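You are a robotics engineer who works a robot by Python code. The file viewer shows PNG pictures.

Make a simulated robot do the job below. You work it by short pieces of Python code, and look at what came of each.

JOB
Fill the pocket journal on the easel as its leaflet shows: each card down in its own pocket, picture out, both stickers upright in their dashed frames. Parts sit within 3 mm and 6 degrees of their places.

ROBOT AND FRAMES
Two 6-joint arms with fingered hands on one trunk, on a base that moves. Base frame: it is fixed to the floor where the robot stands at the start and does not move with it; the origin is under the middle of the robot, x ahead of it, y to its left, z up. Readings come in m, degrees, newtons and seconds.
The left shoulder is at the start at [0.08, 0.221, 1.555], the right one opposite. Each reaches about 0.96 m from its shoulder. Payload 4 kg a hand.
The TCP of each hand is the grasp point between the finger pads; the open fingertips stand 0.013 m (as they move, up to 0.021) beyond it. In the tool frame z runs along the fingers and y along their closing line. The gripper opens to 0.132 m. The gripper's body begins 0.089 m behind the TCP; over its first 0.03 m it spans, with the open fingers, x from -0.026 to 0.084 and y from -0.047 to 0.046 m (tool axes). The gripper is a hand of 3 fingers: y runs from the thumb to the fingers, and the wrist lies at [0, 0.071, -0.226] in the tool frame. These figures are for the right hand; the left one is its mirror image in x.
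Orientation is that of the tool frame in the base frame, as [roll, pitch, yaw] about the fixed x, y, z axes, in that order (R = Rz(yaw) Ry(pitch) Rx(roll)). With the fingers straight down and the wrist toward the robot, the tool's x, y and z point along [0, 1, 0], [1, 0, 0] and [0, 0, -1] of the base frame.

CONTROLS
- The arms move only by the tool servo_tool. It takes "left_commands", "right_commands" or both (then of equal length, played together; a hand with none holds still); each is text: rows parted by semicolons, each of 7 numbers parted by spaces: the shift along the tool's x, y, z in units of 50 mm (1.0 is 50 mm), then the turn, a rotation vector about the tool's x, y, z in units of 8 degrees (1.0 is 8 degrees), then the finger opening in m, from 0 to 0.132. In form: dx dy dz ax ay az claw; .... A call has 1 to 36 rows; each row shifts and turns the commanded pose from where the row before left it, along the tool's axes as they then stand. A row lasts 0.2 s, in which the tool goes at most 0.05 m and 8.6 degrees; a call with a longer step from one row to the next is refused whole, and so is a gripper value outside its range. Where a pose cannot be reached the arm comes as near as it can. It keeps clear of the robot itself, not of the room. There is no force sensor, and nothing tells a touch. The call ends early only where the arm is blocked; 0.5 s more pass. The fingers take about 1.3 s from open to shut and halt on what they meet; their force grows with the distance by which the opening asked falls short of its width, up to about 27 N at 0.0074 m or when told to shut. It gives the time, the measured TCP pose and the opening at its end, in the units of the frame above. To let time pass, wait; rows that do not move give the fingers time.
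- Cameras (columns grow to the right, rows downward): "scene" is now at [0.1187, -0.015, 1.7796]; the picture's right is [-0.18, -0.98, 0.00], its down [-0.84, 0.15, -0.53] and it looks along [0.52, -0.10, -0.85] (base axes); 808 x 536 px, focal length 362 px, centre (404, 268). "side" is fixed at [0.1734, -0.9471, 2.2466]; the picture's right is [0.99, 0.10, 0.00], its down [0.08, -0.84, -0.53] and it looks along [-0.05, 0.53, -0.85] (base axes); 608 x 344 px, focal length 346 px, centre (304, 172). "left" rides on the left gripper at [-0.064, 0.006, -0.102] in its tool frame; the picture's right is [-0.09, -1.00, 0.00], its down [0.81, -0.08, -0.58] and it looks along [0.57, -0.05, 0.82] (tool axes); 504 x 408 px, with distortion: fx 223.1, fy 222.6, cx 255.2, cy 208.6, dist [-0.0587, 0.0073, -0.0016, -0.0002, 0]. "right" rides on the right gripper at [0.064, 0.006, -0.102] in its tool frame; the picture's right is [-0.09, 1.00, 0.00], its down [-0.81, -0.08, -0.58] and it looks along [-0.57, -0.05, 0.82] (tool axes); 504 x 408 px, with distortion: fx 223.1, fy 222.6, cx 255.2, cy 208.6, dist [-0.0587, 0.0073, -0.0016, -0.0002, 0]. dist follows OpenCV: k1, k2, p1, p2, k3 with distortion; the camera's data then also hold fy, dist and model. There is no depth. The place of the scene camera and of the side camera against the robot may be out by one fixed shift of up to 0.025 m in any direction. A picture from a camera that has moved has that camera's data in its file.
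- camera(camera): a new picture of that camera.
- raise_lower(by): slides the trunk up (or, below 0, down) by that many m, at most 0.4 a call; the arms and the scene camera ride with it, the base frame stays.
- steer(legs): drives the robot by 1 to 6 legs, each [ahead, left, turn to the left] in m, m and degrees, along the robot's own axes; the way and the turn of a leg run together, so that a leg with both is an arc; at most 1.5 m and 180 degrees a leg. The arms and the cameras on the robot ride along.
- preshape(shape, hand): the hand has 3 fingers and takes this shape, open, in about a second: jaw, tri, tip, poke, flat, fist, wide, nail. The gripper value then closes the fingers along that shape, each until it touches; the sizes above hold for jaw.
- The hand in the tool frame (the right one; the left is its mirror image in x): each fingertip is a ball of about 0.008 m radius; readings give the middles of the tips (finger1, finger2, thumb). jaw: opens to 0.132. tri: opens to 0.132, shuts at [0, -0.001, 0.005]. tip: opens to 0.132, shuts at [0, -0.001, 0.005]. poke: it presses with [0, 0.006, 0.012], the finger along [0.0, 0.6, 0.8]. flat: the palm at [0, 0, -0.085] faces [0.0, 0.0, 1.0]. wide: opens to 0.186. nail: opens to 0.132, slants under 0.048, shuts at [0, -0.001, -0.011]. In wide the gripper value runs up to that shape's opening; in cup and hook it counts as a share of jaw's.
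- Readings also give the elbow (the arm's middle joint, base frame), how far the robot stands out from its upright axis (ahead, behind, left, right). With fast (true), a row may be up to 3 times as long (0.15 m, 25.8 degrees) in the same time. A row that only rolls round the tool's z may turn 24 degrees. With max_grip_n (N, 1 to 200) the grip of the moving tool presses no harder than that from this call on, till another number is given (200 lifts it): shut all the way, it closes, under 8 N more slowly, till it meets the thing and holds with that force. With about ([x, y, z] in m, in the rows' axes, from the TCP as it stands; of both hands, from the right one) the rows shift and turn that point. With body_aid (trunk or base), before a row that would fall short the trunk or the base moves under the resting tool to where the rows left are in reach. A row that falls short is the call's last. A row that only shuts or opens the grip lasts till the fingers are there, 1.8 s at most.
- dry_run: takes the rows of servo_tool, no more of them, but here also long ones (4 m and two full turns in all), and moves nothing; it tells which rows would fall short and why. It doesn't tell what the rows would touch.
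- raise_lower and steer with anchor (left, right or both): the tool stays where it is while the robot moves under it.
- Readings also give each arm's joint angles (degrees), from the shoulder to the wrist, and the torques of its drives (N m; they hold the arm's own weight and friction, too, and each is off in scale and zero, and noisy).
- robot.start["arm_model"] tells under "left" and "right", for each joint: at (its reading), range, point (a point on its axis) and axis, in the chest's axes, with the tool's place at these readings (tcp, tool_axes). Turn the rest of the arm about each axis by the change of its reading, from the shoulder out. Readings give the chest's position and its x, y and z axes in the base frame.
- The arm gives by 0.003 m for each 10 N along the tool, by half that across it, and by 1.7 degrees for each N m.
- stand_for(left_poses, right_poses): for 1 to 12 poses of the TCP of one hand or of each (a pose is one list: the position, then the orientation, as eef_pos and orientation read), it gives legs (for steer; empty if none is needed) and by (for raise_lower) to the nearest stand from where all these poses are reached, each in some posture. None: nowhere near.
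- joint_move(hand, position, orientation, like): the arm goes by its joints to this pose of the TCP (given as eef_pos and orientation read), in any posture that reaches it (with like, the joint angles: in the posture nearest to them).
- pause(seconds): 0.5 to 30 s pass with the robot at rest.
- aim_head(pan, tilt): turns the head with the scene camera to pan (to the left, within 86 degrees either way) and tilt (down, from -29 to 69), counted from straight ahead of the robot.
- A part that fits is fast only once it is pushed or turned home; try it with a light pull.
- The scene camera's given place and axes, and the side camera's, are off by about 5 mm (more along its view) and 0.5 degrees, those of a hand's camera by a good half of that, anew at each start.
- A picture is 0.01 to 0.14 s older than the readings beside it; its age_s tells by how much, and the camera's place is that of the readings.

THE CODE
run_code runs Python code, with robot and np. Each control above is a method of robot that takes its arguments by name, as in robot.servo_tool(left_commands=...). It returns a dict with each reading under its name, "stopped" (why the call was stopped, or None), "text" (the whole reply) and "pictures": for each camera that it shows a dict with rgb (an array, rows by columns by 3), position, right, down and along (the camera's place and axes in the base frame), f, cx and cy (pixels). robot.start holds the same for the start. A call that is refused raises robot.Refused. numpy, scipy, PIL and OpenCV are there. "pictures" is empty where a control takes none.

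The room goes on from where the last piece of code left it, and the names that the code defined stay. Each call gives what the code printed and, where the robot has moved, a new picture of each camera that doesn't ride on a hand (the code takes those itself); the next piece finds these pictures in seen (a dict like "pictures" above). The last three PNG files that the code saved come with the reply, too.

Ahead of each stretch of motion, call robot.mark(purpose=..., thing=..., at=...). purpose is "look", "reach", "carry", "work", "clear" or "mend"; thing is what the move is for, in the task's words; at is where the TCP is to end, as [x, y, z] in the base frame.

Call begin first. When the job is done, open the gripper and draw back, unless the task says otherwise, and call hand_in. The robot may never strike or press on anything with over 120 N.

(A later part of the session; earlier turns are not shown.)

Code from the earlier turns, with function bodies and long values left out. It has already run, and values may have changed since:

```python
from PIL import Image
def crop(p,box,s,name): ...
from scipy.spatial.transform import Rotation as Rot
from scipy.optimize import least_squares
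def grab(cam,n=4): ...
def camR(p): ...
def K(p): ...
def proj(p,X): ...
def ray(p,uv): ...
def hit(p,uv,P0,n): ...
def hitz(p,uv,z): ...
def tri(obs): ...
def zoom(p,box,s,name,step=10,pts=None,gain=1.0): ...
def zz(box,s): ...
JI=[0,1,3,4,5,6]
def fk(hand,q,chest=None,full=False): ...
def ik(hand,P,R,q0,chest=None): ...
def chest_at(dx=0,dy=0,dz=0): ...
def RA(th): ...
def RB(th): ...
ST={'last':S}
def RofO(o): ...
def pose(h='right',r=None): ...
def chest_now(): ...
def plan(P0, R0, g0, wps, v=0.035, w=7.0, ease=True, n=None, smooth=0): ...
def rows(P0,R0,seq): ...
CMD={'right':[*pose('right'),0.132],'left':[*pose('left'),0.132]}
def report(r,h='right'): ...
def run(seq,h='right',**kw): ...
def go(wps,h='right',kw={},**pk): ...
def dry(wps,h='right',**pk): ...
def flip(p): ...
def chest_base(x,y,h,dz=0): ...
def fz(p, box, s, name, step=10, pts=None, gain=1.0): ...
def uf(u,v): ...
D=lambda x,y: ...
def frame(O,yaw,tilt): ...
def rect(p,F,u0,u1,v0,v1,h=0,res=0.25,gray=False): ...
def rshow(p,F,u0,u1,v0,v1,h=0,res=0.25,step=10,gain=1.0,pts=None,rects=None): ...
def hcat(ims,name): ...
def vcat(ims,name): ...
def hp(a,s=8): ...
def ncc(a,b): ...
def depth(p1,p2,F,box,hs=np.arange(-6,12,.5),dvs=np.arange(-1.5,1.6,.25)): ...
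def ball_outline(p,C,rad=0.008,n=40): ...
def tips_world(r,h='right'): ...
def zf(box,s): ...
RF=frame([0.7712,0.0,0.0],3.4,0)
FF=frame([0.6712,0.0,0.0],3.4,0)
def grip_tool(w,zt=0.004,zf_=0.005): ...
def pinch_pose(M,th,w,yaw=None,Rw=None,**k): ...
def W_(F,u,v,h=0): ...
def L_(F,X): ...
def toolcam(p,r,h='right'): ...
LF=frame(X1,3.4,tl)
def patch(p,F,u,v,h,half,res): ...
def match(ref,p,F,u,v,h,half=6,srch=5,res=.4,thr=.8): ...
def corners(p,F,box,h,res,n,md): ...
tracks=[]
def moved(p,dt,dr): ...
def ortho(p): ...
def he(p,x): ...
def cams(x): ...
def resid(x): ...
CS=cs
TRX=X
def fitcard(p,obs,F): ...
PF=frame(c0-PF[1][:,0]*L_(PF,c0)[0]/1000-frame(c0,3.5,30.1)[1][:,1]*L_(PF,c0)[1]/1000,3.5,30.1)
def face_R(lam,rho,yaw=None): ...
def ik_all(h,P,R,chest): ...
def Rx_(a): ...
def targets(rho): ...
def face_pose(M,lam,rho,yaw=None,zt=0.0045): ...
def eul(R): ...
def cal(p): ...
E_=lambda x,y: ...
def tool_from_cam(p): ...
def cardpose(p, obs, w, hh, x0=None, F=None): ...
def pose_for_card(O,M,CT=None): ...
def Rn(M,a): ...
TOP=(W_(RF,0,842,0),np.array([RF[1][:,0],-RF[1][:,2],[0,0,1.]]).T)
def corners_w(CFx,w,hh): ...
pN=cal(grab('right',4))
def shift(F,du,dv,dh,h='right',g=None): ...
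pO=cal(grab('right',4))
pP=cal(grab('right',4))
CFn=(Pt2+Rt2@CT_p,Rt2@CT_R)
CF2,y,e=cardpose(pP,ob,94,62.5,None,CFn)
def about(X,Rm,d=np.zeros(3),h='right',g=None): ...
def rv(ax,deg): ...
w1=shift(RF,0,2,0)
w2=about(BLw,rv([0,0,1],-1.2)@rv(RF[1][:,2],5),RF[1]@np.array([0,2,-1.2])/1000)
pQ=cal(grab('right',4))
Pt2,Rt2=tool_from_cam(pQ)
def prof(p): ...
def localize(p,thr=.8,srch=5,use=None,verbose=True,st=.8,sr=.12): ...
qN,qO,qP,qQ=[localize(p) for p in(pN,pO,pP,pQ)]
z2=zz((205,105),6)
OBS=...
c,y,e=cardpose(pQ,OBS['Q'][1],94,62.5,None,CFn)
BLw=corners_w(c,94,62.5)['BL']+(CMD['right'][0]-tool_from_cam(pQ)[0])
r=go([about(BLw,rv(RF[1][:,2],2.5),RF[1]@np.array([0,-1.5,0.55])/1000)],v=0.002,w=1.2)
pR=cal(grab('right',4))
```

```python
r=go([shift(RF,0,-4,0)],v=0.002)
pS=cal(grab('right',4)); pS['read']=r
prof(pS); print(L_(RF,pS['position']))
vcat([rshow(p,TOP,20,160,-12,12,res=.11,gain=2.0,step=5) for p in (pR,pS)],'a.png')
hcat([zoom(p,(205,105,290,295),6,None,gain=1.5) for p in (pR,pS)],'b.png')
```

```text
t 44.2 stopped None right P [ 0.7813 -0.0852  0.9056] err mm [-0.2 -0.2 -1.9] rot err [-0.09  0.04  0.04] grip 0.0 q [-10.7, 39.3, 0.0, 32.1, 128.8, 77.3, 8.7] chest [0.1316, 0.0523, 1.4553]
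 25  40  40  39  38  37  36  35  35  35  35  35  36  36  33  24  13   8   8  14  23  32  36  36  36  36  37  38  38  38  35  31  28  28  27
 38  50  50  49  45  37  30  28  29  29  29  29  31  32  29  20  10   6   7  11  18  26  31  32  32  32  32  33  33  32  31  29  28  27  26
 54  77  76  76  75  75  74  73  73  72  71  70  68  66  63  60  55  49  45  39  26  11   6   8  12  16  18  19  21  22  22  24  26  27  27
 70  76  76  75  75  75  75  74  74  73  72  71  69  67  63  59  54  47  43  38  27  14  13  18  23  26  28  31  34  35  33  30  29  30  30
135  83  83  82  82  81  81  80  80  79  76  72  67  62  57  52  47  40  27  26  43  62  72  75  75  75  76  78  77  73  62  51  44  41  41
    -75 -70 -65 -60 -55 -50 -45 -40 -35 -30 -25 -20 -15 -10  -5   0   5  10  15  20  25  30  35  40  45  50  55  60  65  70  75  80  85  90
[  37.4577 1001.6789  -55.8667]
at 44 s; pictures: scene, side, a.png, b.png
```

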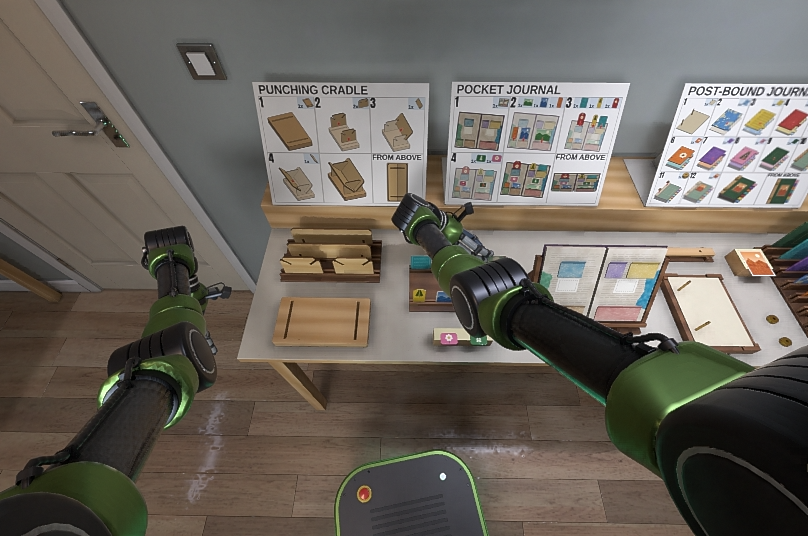

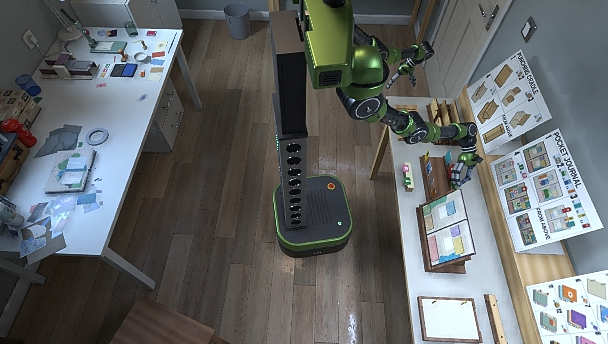

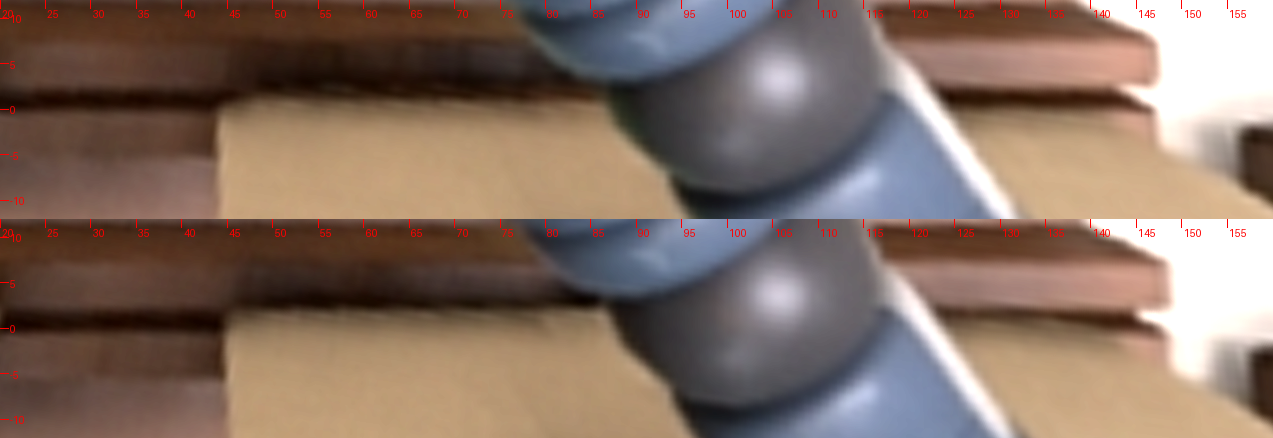

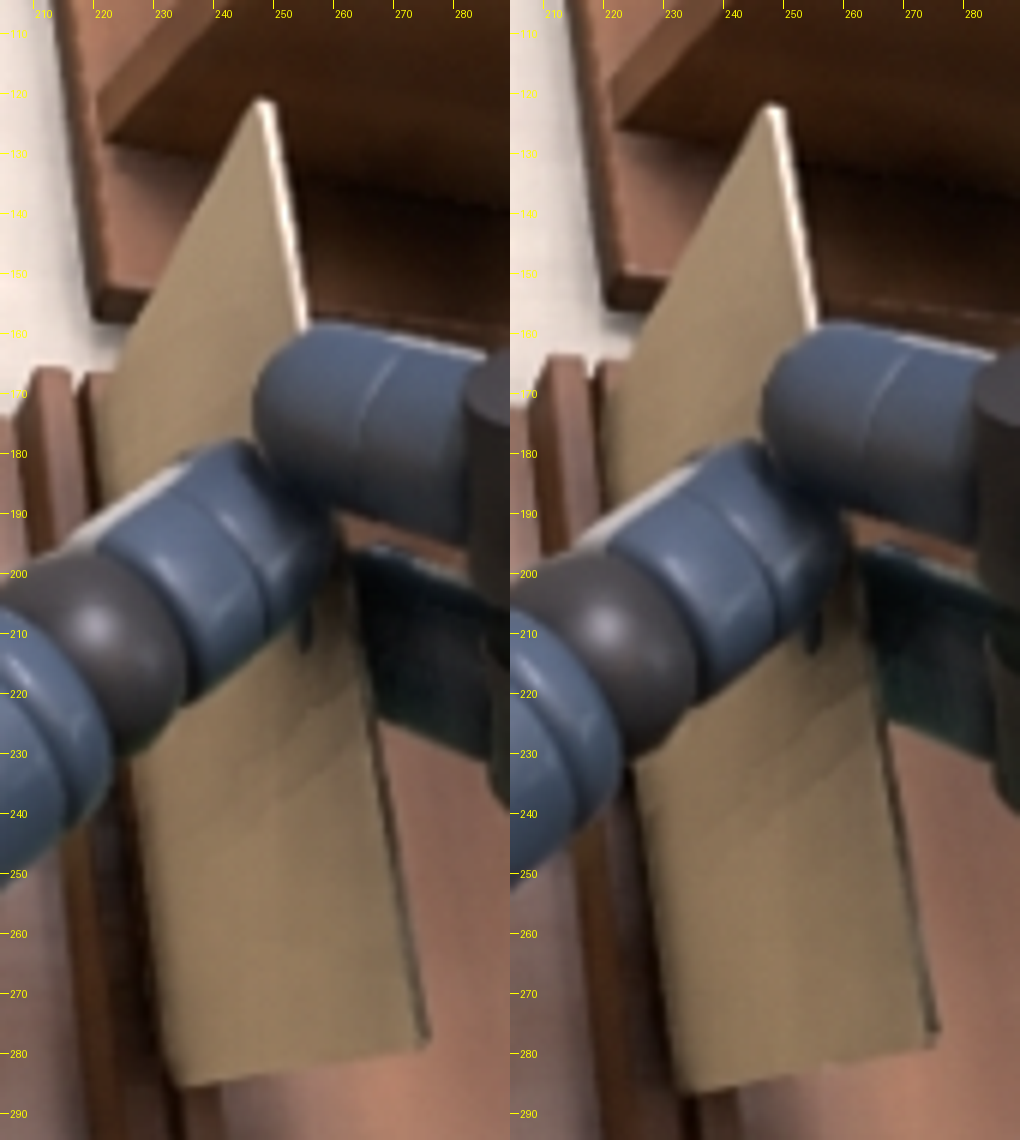

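```python
r=go([shift(RF,0,-3,0.5)],v=0.002)
pT=cal(grab('right',4)); pT['read']=r
prof(pT); print(L_(RF,pT['position']))
vcat([rshow(p,TOP,20,160,-12,12,res=.11,gain=2.0,step=5) for p in (pS,pT)],'a.png')
hcat([zoom(p,(205,105,290,295),6,None,gain=1.5) for p in (pS,pT)],'b.png')
```

```text
t 44.9 stopped None right P [ 0.7811 -0.0849  0.9033] err mm [ 0.1  0.1 -1.2] rot err [-0.29 -0.02  0.06] grip 0.0 q [-10.7, 39.9, 0.0, 30.4, 128.6, 76.7, 9.6] chest [0.1317, 0.0524, 1.4553]
 25  39  38  38  37  36  37  38  38  38  38  37  37  37  38  38  31  17   8   6   9  16  26  33  35  36  37  38  39  40  41  40  34  29  28
 38  52  50  50  50  49  44  37  31  30  32  33  34  34  35  35  30  20  14  12  13  16  21  25  27  29  31  33  35  36  37  36  33  30  29
 54  78  77  77  77  77  76  75  74  74  73  72  71  70  68  66  63  59  54  49  45  36  19  10   9  13  16  18  20  21  23  23  23  25  27
 70  77  76  76  76  76  75  75  75  75  75  74  73  71  69  65  60  55  49  44  41  34  21  17  22  27  32  34  36  39  42  40  34  31  31
135  85  85  84  84  84  84  84  84  83  82  80  78  73  68  62  56  49  40  31  28  33  52  72  78  78  78  78  79  81  80  74  62  50  43
    -75 -70 -65 -60 -55 -50 -45 -40 -35 -30 -25 -20 -15 -10  -5   0   5  10  15  20  25  30  35  40  45  50  55  60  65  70  75  80  85  90
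[ 36.5937 999.8769 -56.5197]
at 45 s; pictures: scene, side, a.png, b.png
```

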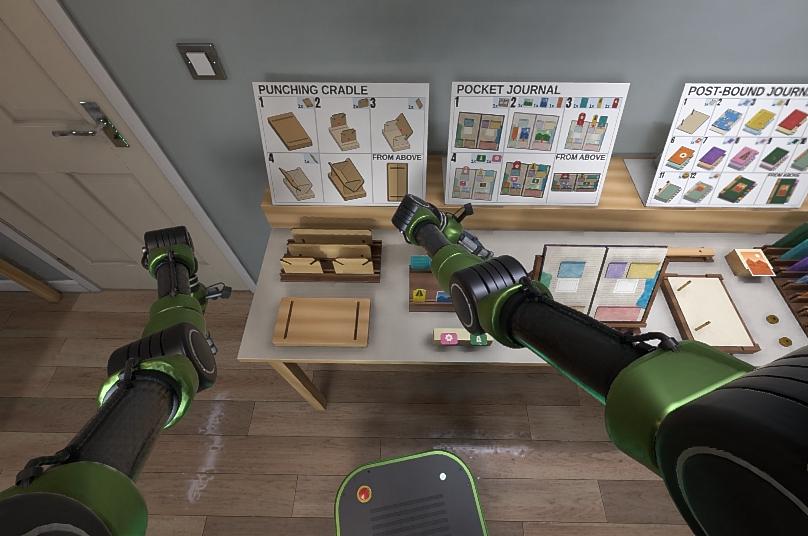

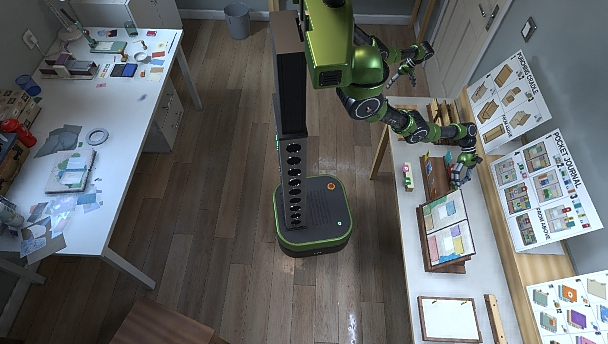

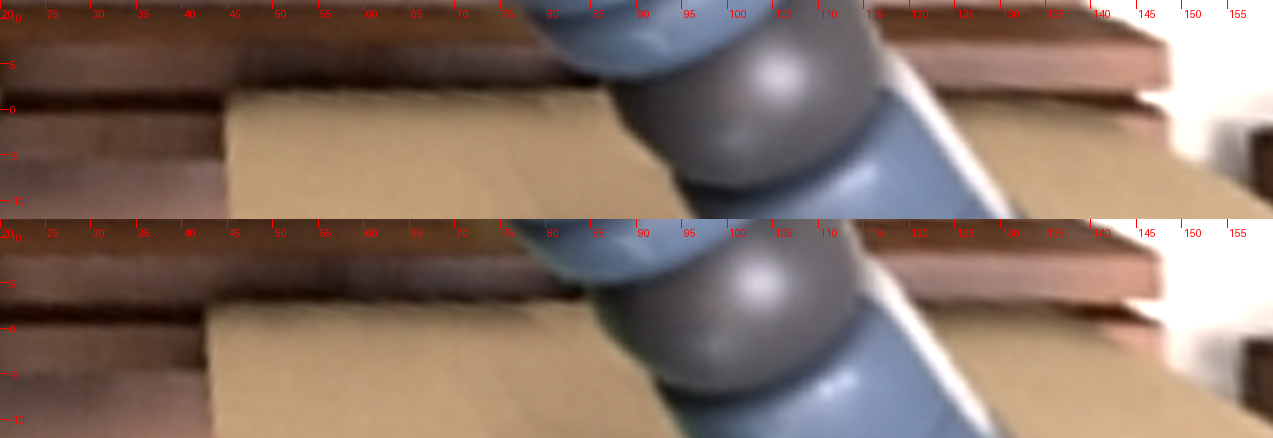

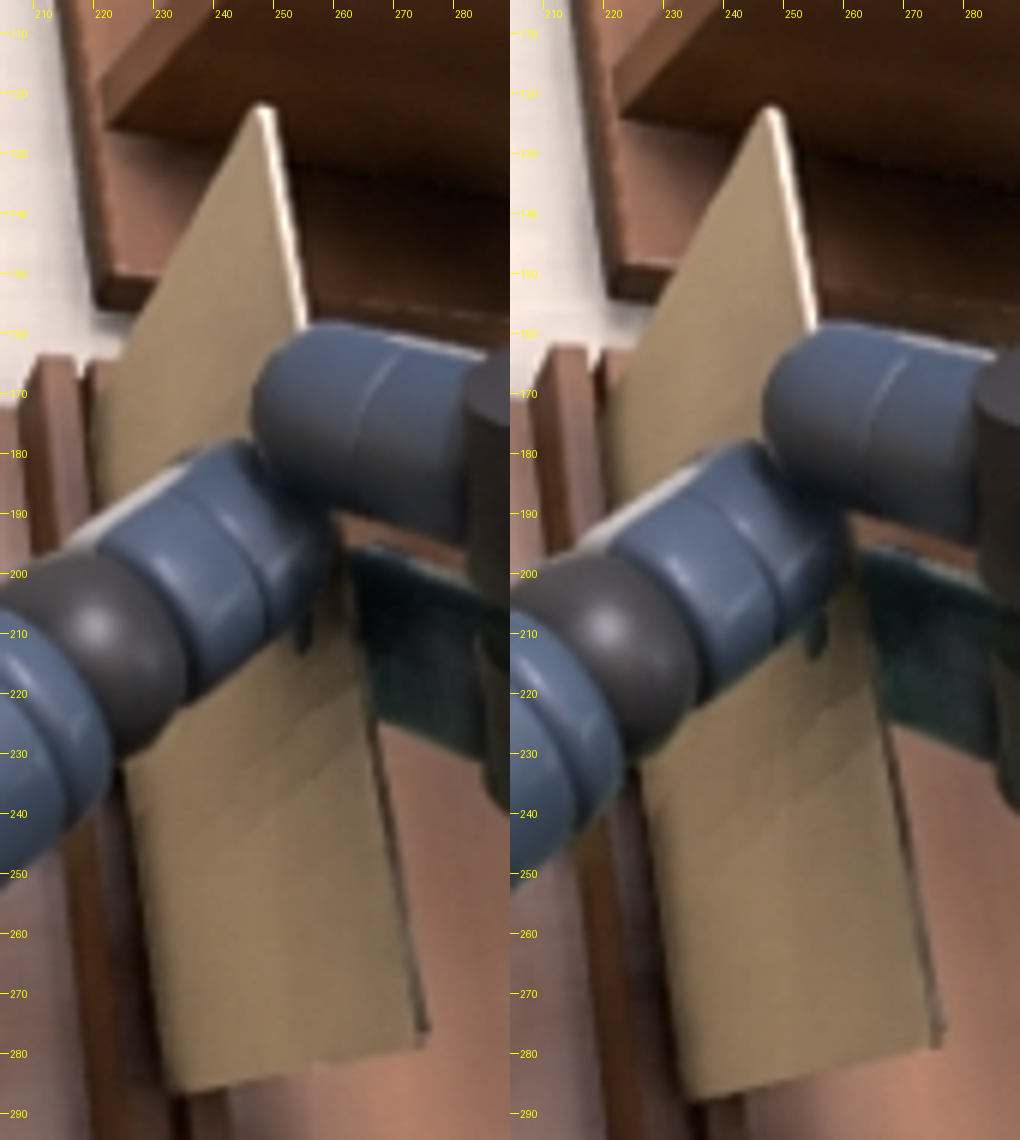

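```python
r=go([shift(RF,0,-5.5,0.2)],v=0.0025)
pU=cal(grab('right',4)); pU['read']=r
prof(pU); print(L_(RF,pU['position']))
vcat([rshow(p,TOP,20,160,-12,12,res=.11,gain=2.0,step=5) for p in (pT,pU)],'a.png')
hcat([zoom(p,(205,105,290,295),6,None,gain=1.5) for p in (pT,pU)],'b.png')
```

```text
t 46.0 stopped None right P [ 0.7809 -0.0848  0.8984] err mm [ 0.1  0.2 -0.6] rot err [-0.29 -0.02  0.06] grip 0.0 q [-10.7, 41.3, 0.0, 26.8, 128.1, 75.3, 11.5] chest [0.1317, 0.0524, 1.4553]
 25  31  30  34  38  38  38  38  38  38  39  41  41  35  23  11   6   7  11  25  36  39  38  39  40  41  42  43  42  34  29  28  27  26  25
 38  39  40  42  38  31  29  30  30  30  31  32  33  28  17   9   9  10  12  18  25  30  32  34  37  39  41  43  45  38  29  27  26  25  24
 54  74  73  72  72  71  71  70  70  68  67  65  63  60  56  50  43  37  30  20  12  10  12  15  18  20  22  23  25  26  26  27  27  25  25
 70  73  72  71  70  70  69  69  69  68  66  64  61  57  54  49  45  40  33  23  18  20  25  30  33  34  37  40  40  36  30  28  29  30  30
135  83  83  83  82  81  81  80  79  77  74  69  63  57  51  45  37  30  33  45  60  72  74  75  75  76  78  79  75  67  55  45  41  39  40
    -75 -70 -65 -60 -55 -50 -45 -40 -35 -30 -25 -20 -15 -10  -5   0   5  10  15  20  25  30  35  40  45  50  55  60  65  70  75  80  85  90
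[ 37.5342 993.8783 -55.4624]
at 46 s; pictures: scene, side, a.png, b.png
```

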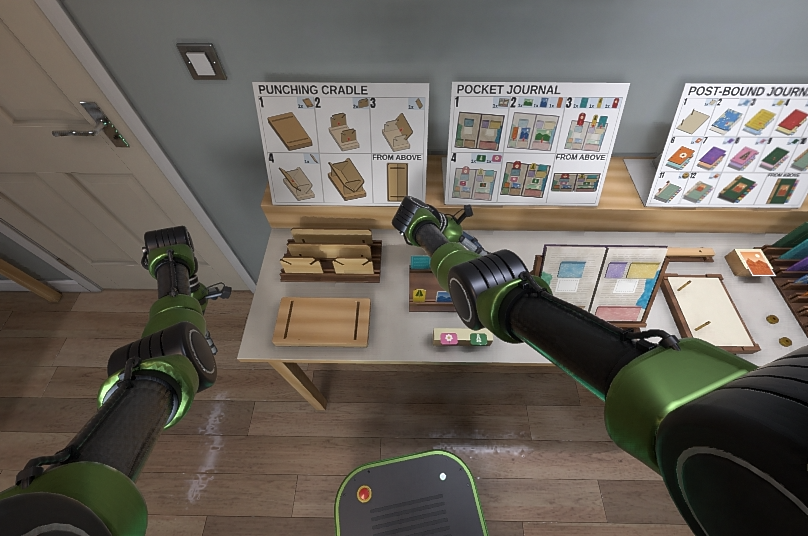

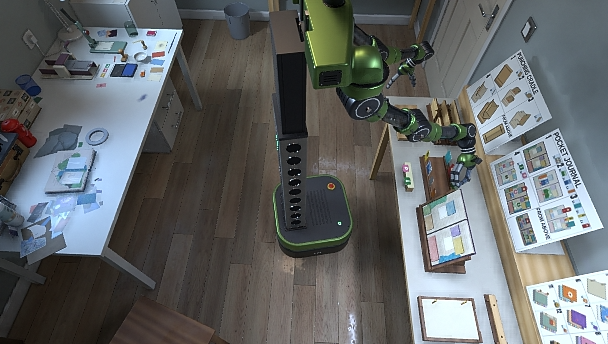

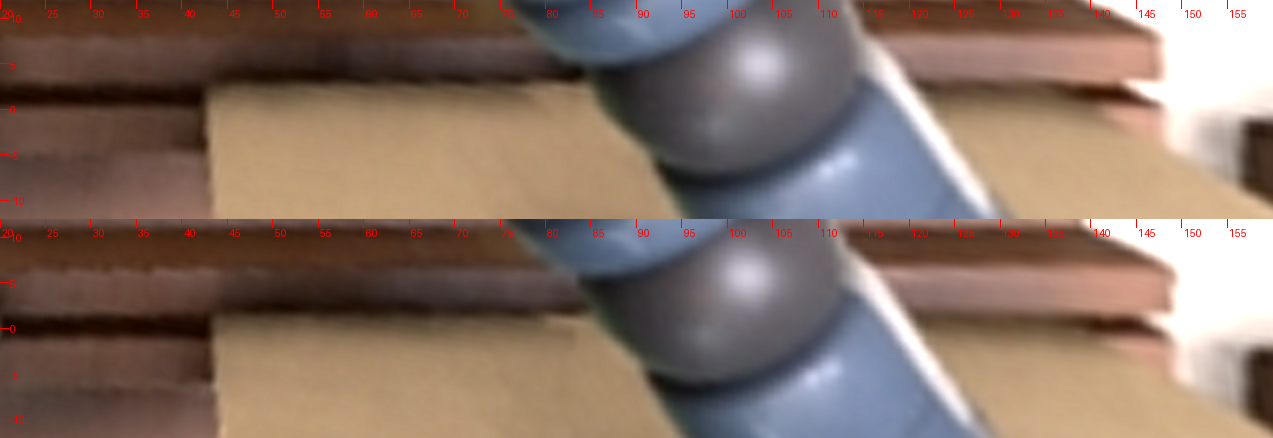

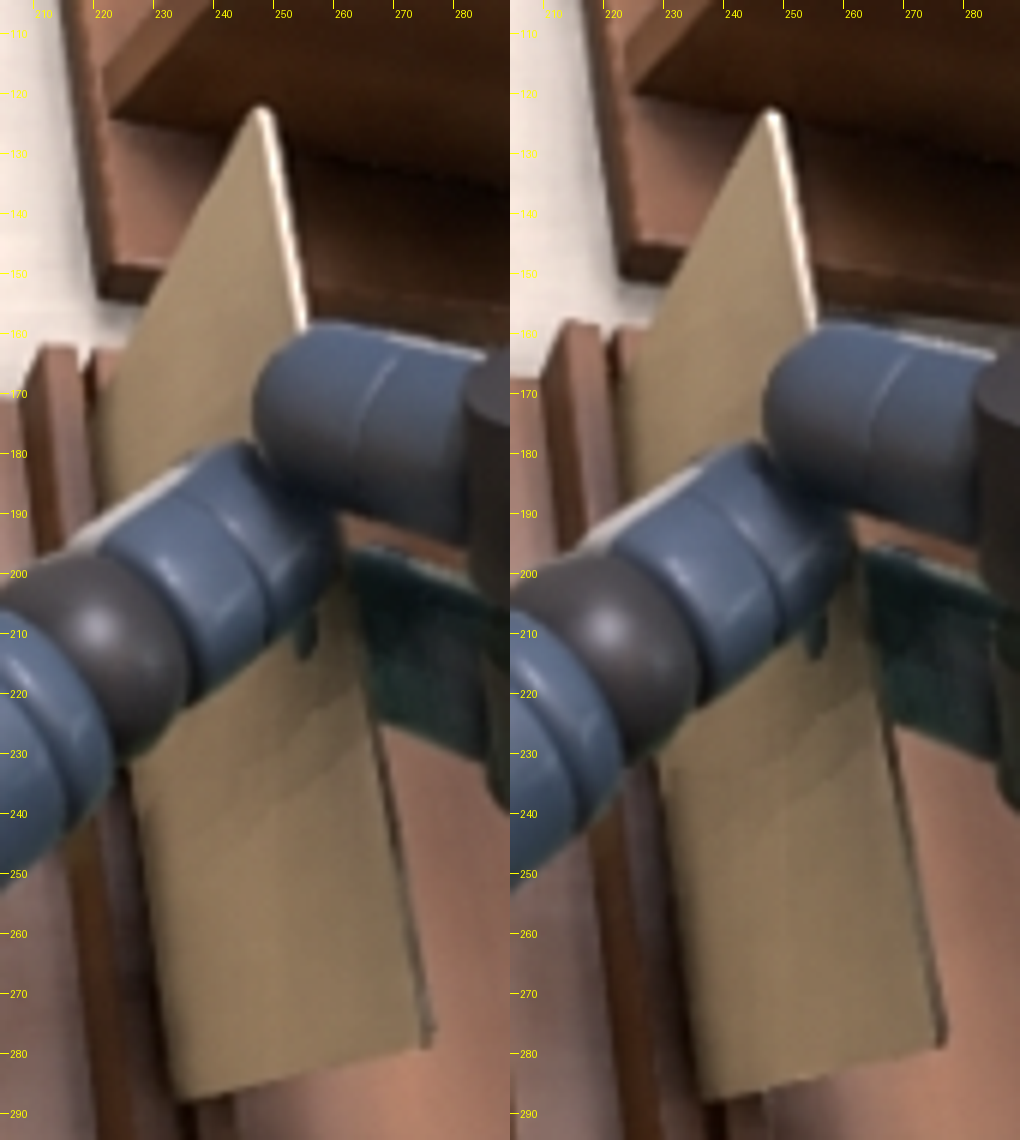

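```python
P,R,g=CMD['right']
robot.mark(purpose='clear',thing='green landscape card',at=(P+[0,0,.05]).tolist())
seq=[(P,R,0.02)]+plan(P,R,0.02,[(P+[0,0,.05],R,0.022)],v=0.02)
r=run(seq)
pV=cal(grab('right',3)); zoom(pV,(170,100,330,330),4,'a.png',gain=1.4)
cn=chest_now(); qs=np.array(r['right_joint angles'])
def show(h,q,ch):
    p,R,pts=fk(h,q,ch,True); return 'tcp',p.round(3),'wrist',pts[5].round(2),'elbow',pts[3].round(2),'z',R[:,2].round(2)
qm=np.array([-8,8,0,105,128,85,5.]); qp=np.array([52,0,0,112,128,80,5.])
for a,b in((qs,qm),(qm,qp)):
    for t in np.linspace(0,1,5): print(*show('right',a+(b-a)*t,cn))
ch2=chest_base(.21,-.04,0,-.1); print('after',*show('right',qp,ch2))
ql=np.array(r['left_joint angles']); print(ql)
for P_,R_ in [(W_(RF,60,1000,40),face_R(8,4)),(W_(PF,67,92,20),face_R(-8,4))]:
    q,e=ik('left',P_,R_,[10,15,0,75,-40,-60,-140],ch2); print(q.round(),e,*show('left',q,ch2))
qlp=np.array([5,12,0,100,-25,-95,-135.])
for t in np.linspace(0,1,7): print(*show('left',ql+(qlp-ql)*t,cn))
print('after',*show('left',qlp,ch2))
```

```text
t 49.1 stopped None right P [ 0.7803 -0.0838  0.9475] err mm [-0.5  1.2 -1.5] rot err [-0.14 -0.07  0.01] grip 0.0222 q [-10.8, 34.6, 0.0, 48.0, 130.2, 84.5, 0.1] chest [0.1316, 0.0523, 1.4553]
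tcp [ 0.778 -0.085  0.951] wrist [0.78 0.11 1.09] elbow [ 0.48 -0.04  1.17] z [-0.3  -0.84 -0.45]
tcp [ 0.77  -0.095  0.959] wrist [0.76 0.09 1.11] elbow [ 0.45 -0.05  1.14] z [-0.25 -0.81 -0.54]
tcp [ 0.756 -0.108  0.975] wrist [0.73 0.07 1.13] elbow [ 0.42 -0.07  1.12] z [-0.19 -0.77 -0.61]
tcp [ 0.735 -0.124  0.998] wrist [0.69 0.05 1.16] elbow [ 0.38 -0.09  1.1 ] z [-0.13 -0.73 -0.68]
tcp [ 0.706 -0.142  1.027] wrist [0.65 0.02 1.19] elbow [ 0.34 -0.11  1.09] z [-0.05 -0.68 -0.73]
tcp [ 0.706 -0.142  1.027] wrist [0.65 0.02 1.19] elbow [ 0.34 -0.11  1.09] z [-0.05 -0.68 -0.73]
tcp [ 0.683 -0.259  1.024] wrist [ 0.66 -0.09  1.18] elbow [ 0.34 -0.13  1.09] z [-0.21 -0.66 -0.73]
tcp [ 0.63  -0.365  1.021] wrist [ 0.65 -0.19  1.18] elbow [ 0.32 -0.15  1.08] z [-0.35 -0.59 -0.72]
tcp [ 0.552 -0.451  1.019] wrist [ 0.61 -0.29  1.18] elbow [ 0.31 -0.16  1.08] z [-0.48 -0.49 -0.72]
tcp [ 0.455 -0.511  1.017] wrist [ 0.55 -0.36  1.17] elbow [ 0.29 -0.17  1.08] z [-0.59 -0.37 -0.72]
after tcp [ 0.384 -0.667  1.016] wrist [ 0.52 -0.55  1.17] elbow [ 0.31 -0.29  1.08] z [-0.66 -0.21 -0.72]
[  17.7   37.2    0.    40.6  -12.6 -115.8  -19.3]
[ -30.   17.    0.  101.  -14.  -89. -149.] 2.3637089162703807e-13 tcp [ 0.735 -0.062  1.   ] wrist [ 0.7  -0.05  1.23] elbow [0.42 0.11 1.11] z [-0.13 -0.08 -0.99]
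[ -64.   44.    0.   45.  -45.  -70. -102.] 2.316269907768731e-13 tcp [ 0.667 -0.394  0.953] wrist [ 0.56 -0.38  1.17] elbow [ 0.42 -0.08  1.21] z [ 0.14 -0.06 -0.99]
tcp [0.57  0.581 0.844] wrist [0.64 0.6  1.07] elbow [0.36 0.42 1.18] z [ 0.  0. -1.]
tcp [0.6   0.555 0.853] wrist [0.64 0.57 1.08] elbow [0.35 0.4  1.16] z [ 0.14 -0.11 -0.99]
tcp [0.616 0.526 0.868] wrist [0.64 0.55 1.1 ] elbow [0.34 0.39 1.14] z [ 0.19 -0.22 -0.96]
tcp [0.616 0.5   0.886] wrist [0.63 0.52 1.12] elbow [0.32 0.37 1.13] z [ 0.16 -0.3  -0.94]
tcp [0.605 0.48  0.907] wrist [0.61 0.49 1.14] elbow [0.3  0.35 1.12] z [ 0.09 -0.33 -0.94]
tcp [0.585 0.468 0.929] wrist [0.59 0.46 1.17] elbow [0.28 0.34 1.11] z [-0.02 -0.28 -0.96]
tcp [0.561 0.468 0.955] wrist [0.57 0.44 1.19] elbow [0.26 0.32 1.1 ] z [-0.12 -0.16 -0.98]
after tcp [0.738 0.252 0.954] wrist [0.74 0.22 1.19] elbow [0.41 0.19 1.1 ] z [-0.15 -0.12 -0.98]
at 49 s; pictures: scene, side, a.png
```

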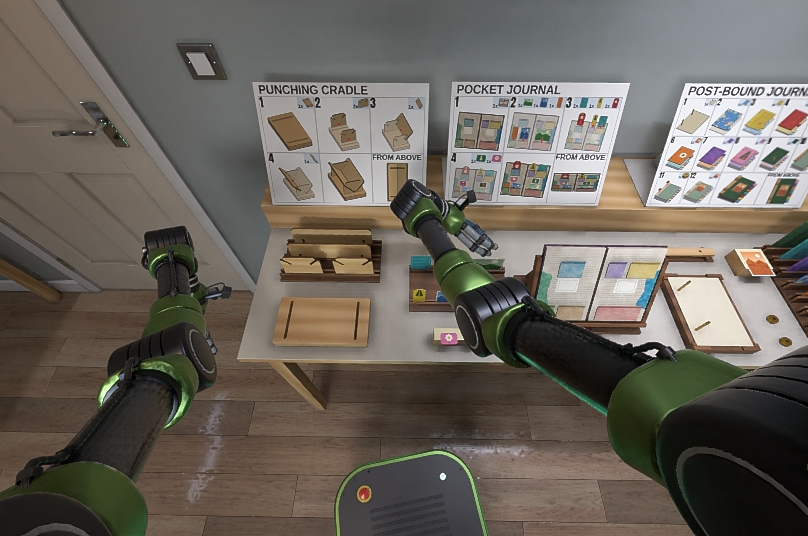

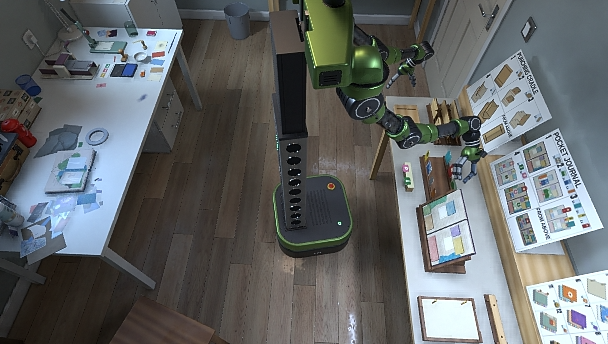

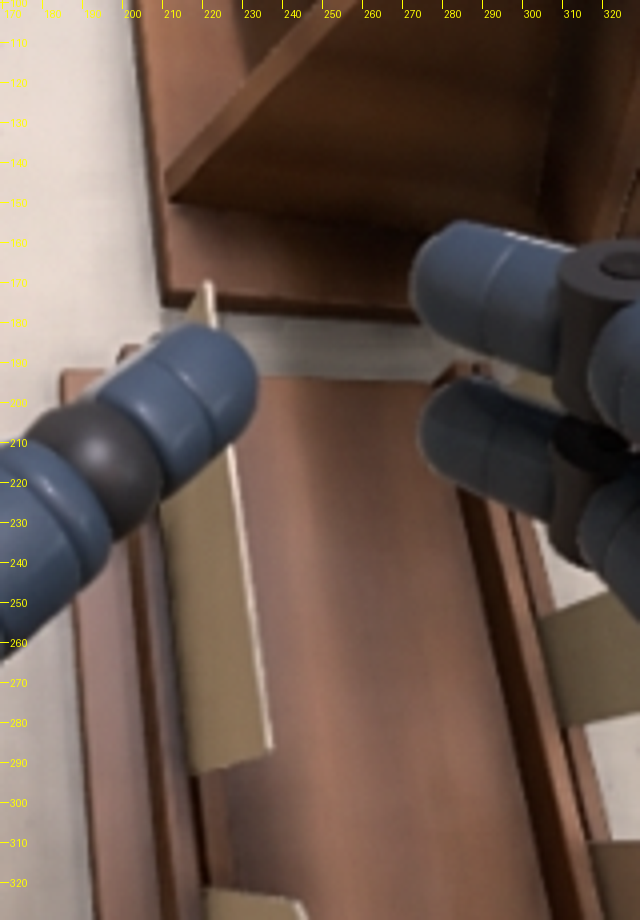

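```python
def hand_spheres(h,op):
    m=1 if h=='right' else -1; k=0.041+0.21*op
    S_=[((0,-op/2-.009,.004),.009),((0,-(op/2+.009+k)/2,-.02),.0105),((0,-k,-.045),.011),((0,-.036,-.075),.012)]
    for s in(-1,1): S_+=[((s*.012,op/2+.008,.005),.008),((s*.012,min(op/2+.025,.078),-.013),.009),((s*.012,k,-.046),.011),((s*.012,.036,-.08),.012)]
    S_+=[((0,-.018,-.112),.03),((0,.018,-.112),.03),((0,0,-.14),.042),((0,.035,-.183),.045),((0,.071,-.226),.06),((m*.068,.006,-.106),.02),((m*.04,.006,-.115),.012)]
    return np.array([s[0] for s in S_]),np.array([s[1] for s in S_])
def boxd(F,lo,hi,X):
    L=(X-F[0])@F[1]*1000; d=np.maximum(np.array(lo)-L,L-np.array(hi))
    return np.linalg.norm(np.maximum(d,0),axis=1)+np.minimum(d.max(1),0)
BOX={'page':(PF,(-149,-25,-22),(149,166,0)),'jtop':(PF,(-135,0,-12),(135,195,0)),'ledge':(PF,(-149,-20,-22),(149,-4,16)),
'lowpk':(PF,(-128,0,0),(120,45,6.5)),'uppk':(PF,(-96,119,0),(124,162,4)),'uplip':(PF,(-96,159,0),(124,162,6.5)),
'table':(RF,(-480,780,-230),(1100,821,262)),'shelf':(RF,(-480,780,-260),(1100,922,-110)),'leaflet':(LF,(-600,0,-10),(900,330,0)),
'cradle':(RF,(-430,820,-90),(-185,925,55)),'block':(RF,(-30,820,180),(110,872,232)),
'teal':(RF,(-112,830,-1),(-54,904,1)),'red':(RF,(-26,830,-1),(21,913,1)),'green':(RF,(43,830,-1),(139,894,1)),
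'yellow':(FF,(-98,830,-1),(-65,906,1)),'blue':(FF,(-38,830,-1),(18,896,1)),'grey':(FF,(45,830,-1),(76,895,1)),'orange':(FF,(110,830,-1),(142,895,1))}
def clearance(h,P,R,op,skip=()):
    c,rad=hand_spheres(h,op); X=P+c@R.T; best=(1e9,)
    for k,b in BOX.items():
        if k in skip: continue
        d=boxd(*b,X)-rad*1000
        if d.min()<best[0]: best=(round(float(d.min()),1),k,int(d.argmin()))
    return best
def check(seq,h,skip=(),ch=None,q=None,verbose=True):
    q=np.array(ST['last'][h+'_joint angles']) if q is None else q; ch=ch or chest_now(); worst=(1e9,); Q=[]; emax=0
    for i,(P,R,g) in enumerate(seq):
        c=clearance(h,P,R,g,skip)
        if c[0]<worst[0]: worst=(*c,'row',i)
        q,e=ik(h,P,R,q,ch); Q.append(q); emax=max(emax,e)
    Q=np.array(Q)
    if verbose: print(h,len(seq),'rows; clearance',worst,'ik err',round(emax,1),'q min',Q.min(0)[JI].round(),'max',Q.max(0)[JI].round())
    return Q
def jwps(h,qs_,g,ch,n=5):
    out=[]
    for a,b in zip(qs_[:-1],qs_[1:]):
        for t in np.linspace(0,1,n+1)[1:]: out.append((*fk(h,a+(b-a)*t,ch),g))
    return out
CMD['left']=[*pose('left'),0.132]
qm=np.array([-10,-2,0,112,128,85,5.]); qp=np.array([40,-4,0,114,128,80,5.])
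wR=jwps('right',[qs,qm,qp],0.022,cn)
qlp=np.array([0,15,0,112,-25,-100,-135.]); ql[5]=-114.5
wL=jwps('left',[ql,qlp],0.132,cn,8); wL=[(p,R,g) for (p,R,_),g in zip(wL,np.linspace(.12,.024,8))]
sR=plan(*CMD['right'],wR,smooth=2); sL=plan(*CMD['left'],wL); n=max(len(sR),len(sL))
sR=plan(*CMD['right'],wR,smooth=2,n=n); sL=plan(*CMD['left'],wL,n=n)
check(sR,'right'); check(sL,'left')
b0=np.array(ST['last']['robot x, y, heading']); b1=np.array([.21,-.04,0.])
for t in np.linspace(0,1,5):
    b=b0+(b1-b0)*t; ch=chest_base(b[0],b[1],b[2],-.1)
    print([ (fk(h,q,ch)[0].round(2),clearance(h,*fk(h,q,ch),.024)) for h,q in(('right',qp),('left',qlp))])
print(show('right',qp,ch2))
```

```text
right 24 rows; clearance (17.0, 'page', 0, 'row', 8) ik err 0.0 q min [-11.  -4.  48. 128.  80.   0.] max [ 40.  34. 114. 130.  85.   5.]
left 24 rows; clearance (27.7, 'cradle', 4, 'row', 11) ik err 0.0 q min [  -0.   15.   38.  -25. -114. -135.] max [  18.   38.  112.  -12. -100.  -19.]
[(array([ 0.51, -0.45,  1.  ]), (122.2, 'uplip', 14)), (array([0.6 , 0.43, 1.05]), (135.6, 'cradle', 0))]
[(array([ 0.49, -0.5 ,  1.  ]), (132.4, 'uplip', 14)), (array([0.65, 0.38, 1.05]), (113.3, 'cradle', 0))]
[(array([ 0.48, -0.54,  1.  ]), (146.1, 'uplip', 14)), (array([0.69, 0.32, 1.05]), (107.7, 'cradle', 0))]
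[(array([ 0.46, -0.58,  1.  ]), (154.9, 'uplip', 16)), (array([0.73, 0.27, 1.05]), (107.7, 'cradle', 0))]
[(array([ 0.44, -0.62,  1.  ]), (164.1, 'uplip', 16)), (array([0.77, 0.21, 1.05]), (107.7, 'cradle', 0))]
('tcp', array([ 0.444, -0.62 ,  1.002]), 'wrist', array([ 0.56, -0.48,  1.16]), 'elbow', array([ 0.3 , -0.27,  1.08]), 'z', array([-0.62, -0.32, -0.71]))
at 49 s; pictures: none, as the robot has not moved
```

```python
qm=np.array([-19,-5,0,114,128,85,5.]); qp=np.array([66,-5,0,114,128,80,5.])
wR=jwps('right',[qs,qm,qp],0.022,cn,6)
qlp=np.array([-4,10,0,116,-25,-100,-135.])
wL=jwps('left',[ql,np.array([12,18,0,88,-18,-108,-65.]),qlp],0.132,cn,5); wL=[(p,R,g) for (p,R,_),g in zip(wL,np.linspace(.122,.024,10))]
n=max(len(plan(*CMD['right'],wR,v=.04,w=8)),len(plan(*CMD['left'],wL,v=.04,w=8)))
sR=plan(*CMD['right'],wR,smooth=2,n=n); sL=plan(*CMD['left'],wL,n=n,smooth=1)
check(sR,'right'); check(sL,'left'); print(show('right',qp,ch2),show('left',qlp,ch2))
def run2(sR,sL,**kw):
    r=robot.servo_tool(right_commands=rows(CMD['right'][0],CMD['right'][1],sR),left_commands=rows(CMD['left'][0],CMD['left'][1],sL),**kw); ST['last']=r
    CMD['right']=list(sR[-1]); CMD['left']=list(sL[-1]); report(r,'right'); report(r,'left')
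    if r['stopped']: print(r['text'])
    return r
d=robot.dry_run(right_commands=rows(CMD['right'][0],CMD['right'][1],sR),left_commands=rows(CMD['left'][0],CMD['left'][1],sL)); print(d['text'])
```

```text
right 23 rows; clearance (30.7, 'page', 2, 'row', 8) ik err 0.0 q min [-17.  -6.  49. 128.  80.   0.] max [ 66.  34. 115. 130.  85.   6.]
left 23 rows; clearance (54.3, 'cradle', 8, 'row', 11) ik err 0.0 q min [  -4.   10.   38.  -25. -114. -135.] max [  18.   38.  116.  -12. -100.  -19.]
('tcp', array([ 0.268, -0.644,  0.996]), 'wrist', array([ 0.43, -0.57,  1.15]), 'elbow', array([ 0.29, -0.26,  1.08]), 'z', array([-0.71, -0.01, -0.71])) ('tcp', array([0.736, 0.178, 1.031]), 'wrist', array([0.69, 0.15, 1.26]), 'elbow', array([0.39, 0.17, 1.09]), 'z', array([-0.01, -0.13, -0.99]))
every row is in reach
left fingertips at the last pose, as now bent (base frame): [[0.534, 0.332, 1.035], [0.556, 0.322, 1.037], [0.609, 0.461, 1.022]]
right fingertips at the last pose, as now bent (base frame): [[0.321, -0.503, 1.001], [0.338, -0.5, 0.984], [0.339, -0.538, 0.994]]
at 49 s; pictures: scene, side
```

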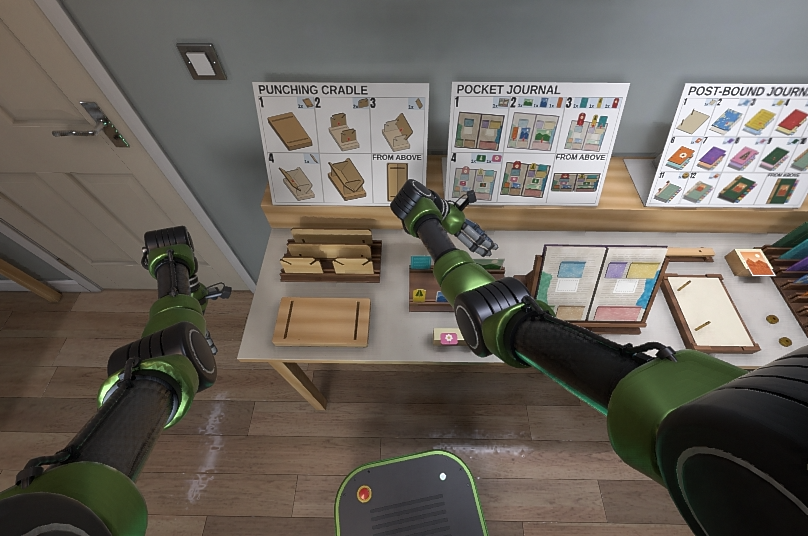

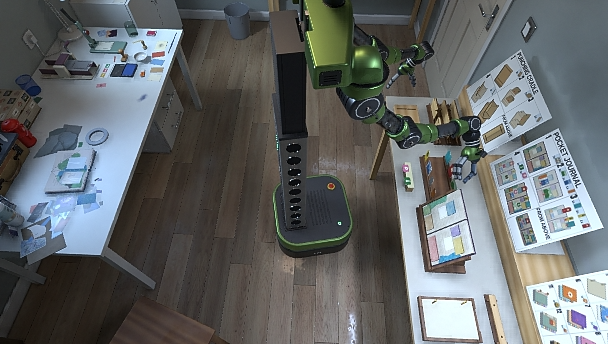

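```python
robot.mark(purpose='mend',thing='green landscape card',at=sL[-1][0].tolist())
r=run2(sR,sL)
robot.mark(purpose='reach',thing='green landscape card',at=[0.736,0.178,1.031])
r=robot.steer(legs=[[0.069,-0.099,-15]]); ST['last']=r; print(r['stopped'],r['robot x, y, heading'],r['left_eef_pos'],r['left_joint angles'],r['left_fingertips'])
# carry the commanded poses along with the base
for h in('left','right'): CMD[h]=[*pose(h),CMD[h][2]]
l1=grab('left',4); l1['read']=r
Image.fromarray(l1['rgb']).resize((1260,1020),Image.BICUBIC).save('a.png')
```

```text
t 54.8 stopped None right P [ 0.3376 -0.5196  0.9967] err mm [ 0.9 -1.1 -0.8] rot err [ 0.05 -0.06  0.32] grip 0.0222 q [66.2, -5.2, 0.0, 114.4, 128.3, 79.8, 4.6] chest [0.1293, 0.0496, 1.4542]
t 54.8 stopped None left P [0.5766 0.3952 1.0339] err mm [-1.5 -0.7  1.9] rot err [0.33 0.03 0.35] grip 0.0234 q [-4.1, 9.8, 0.0, 116.9, -25.4, -100.6, -135.2] chest [0.1293, 0.0496, 1.4542]
None [0.2046, -0.0402, 0.3] [0.7297, 0.1792, 1.0339] [-4.0, 9.7, 0.0, 117.0, -25.1, -100.6, -135.6] [[-0.0121, 0.0204, 0.0048], [0.0119, 0.0202, 0.0062], [-0.0004, -0.0208, 0.0044]]
at 57 s; pictures: scene, side, a.png
```

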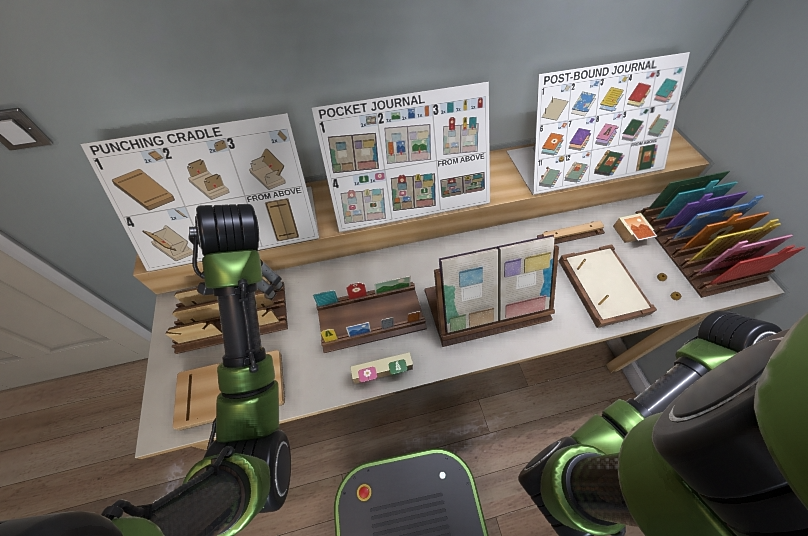

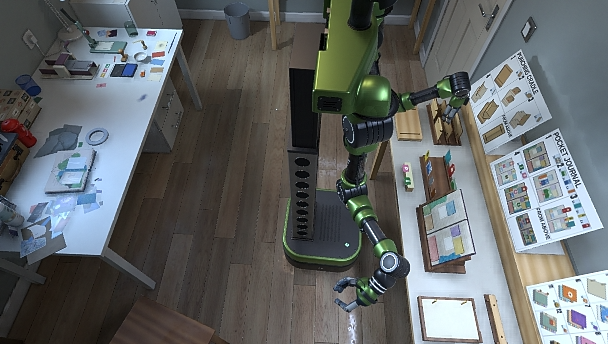

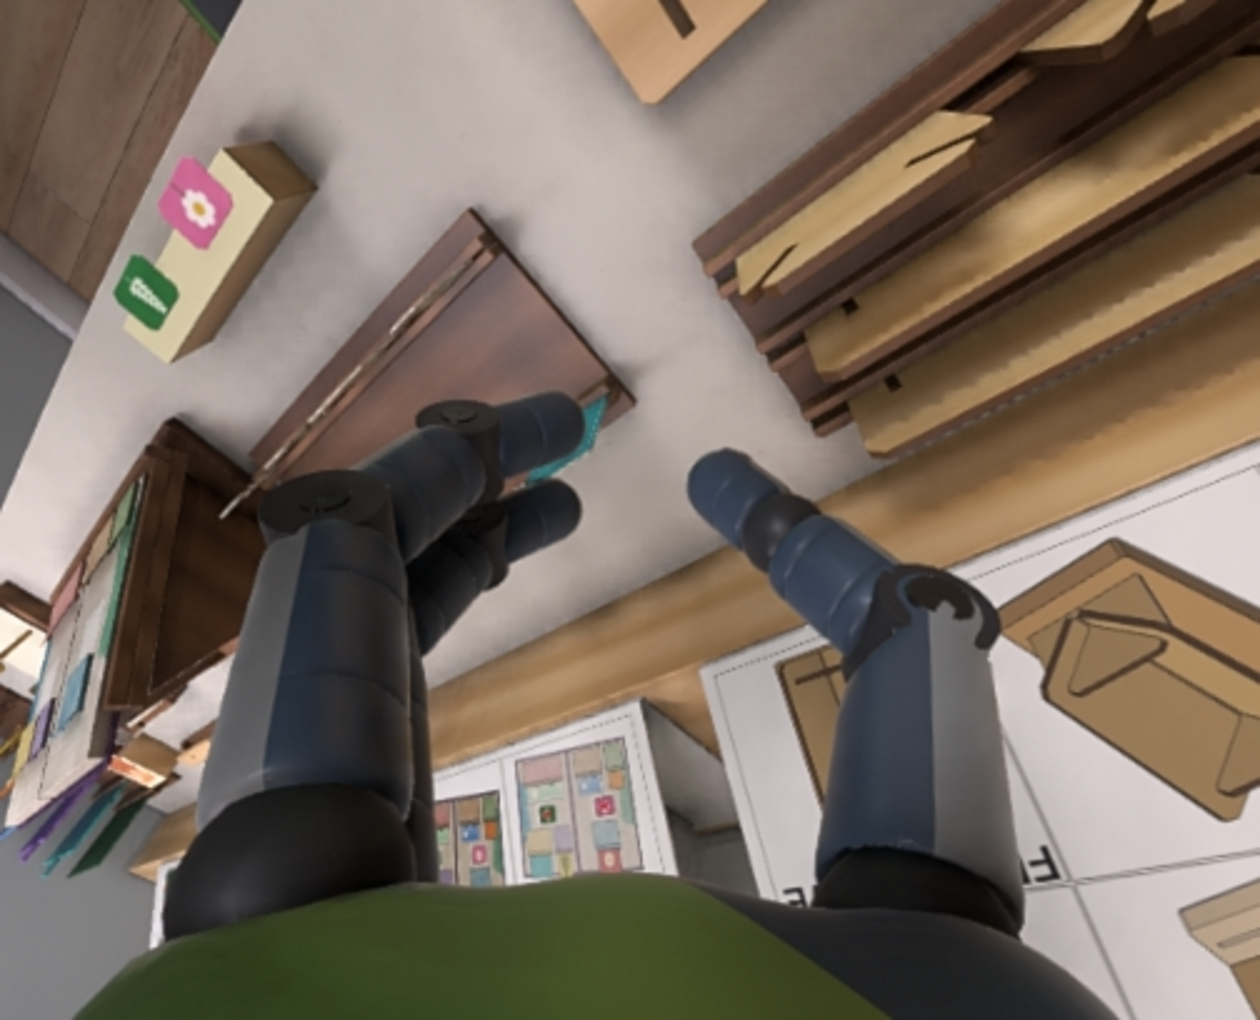

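```python
RHO=3
Pa,Ra=face_pose(W_(RF,60,985,5),5,RHO); Pb,Rb=face_pose(W_(RF,90.5,912,0),5,RHO)
seq=plan(*CMD['left'],[(Pa,Ra,0.022),(Pb,Rb,0.02)],smooth=2)
check(seq,'left')
check([(*face_pose(W_(PF,67,95,20),-8,RHO),0),(*face_pose(W_(PF,67,112,50),-8,RHO),0)],'left')
robot.mark(purpose='reach',thing='green landscape card',at=Pb.tolist())
r=run(seq,'left'); print(r['left_fingertips'])
l2=grab('left',4); l2['read']=r
print([L_(RF,t).round(1) for t in tips_world(r,'left')])
o=proj(l2,[W_(RF,u,v,0) for u in(43.5,137.5) for v in(893,842)]+[W_(RF,148,842,h) for h in(-6.2,6.2)])
zoom(l2,(0,0,504,408),2.5,'a.png',pts=o,gain=1.2,step=50)
```

```text
left 12 rows; clearance (15.6, 'green', 0, 'row', 11) ik err 0.0 q min [ -31.   10.   79.  -25. -100. -148.] max [  -6.   21.  115.  -16.  -71. -135.]
left 2 rows; clearance (0.7, 'uplip', 2, 'row', 0) ik err 0.0 q min [ -65.   43.   43.  -45.  -76. -107.] max [ -64.   46.   52.  -44.  -70. -103.]
t 59.8 stopped None left P [ 0.7791 -0.0902  0.9163] err mm [ 2.2 -0.1 -0.2] rot err [-0.12  0.09  0.23] grip 0.02 q [-30.9, 20.6, 0.0, 80.9, -17.8, -71.0, -143.1] chest [0.2099, -0.0396, 1.4555]
[[-0.0123, 0.018, 0.005], [0.0122, 0.0177, 0.0047], [-0.0002, -0.0196, 0.0041]]
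[array([ 78.6, 912.3,  16. ]), array([103. , 913.9,  15.4]), array([ 90.4, 910.5, -21.7])]
at 60 s; pictures: scene, side, a.png
```

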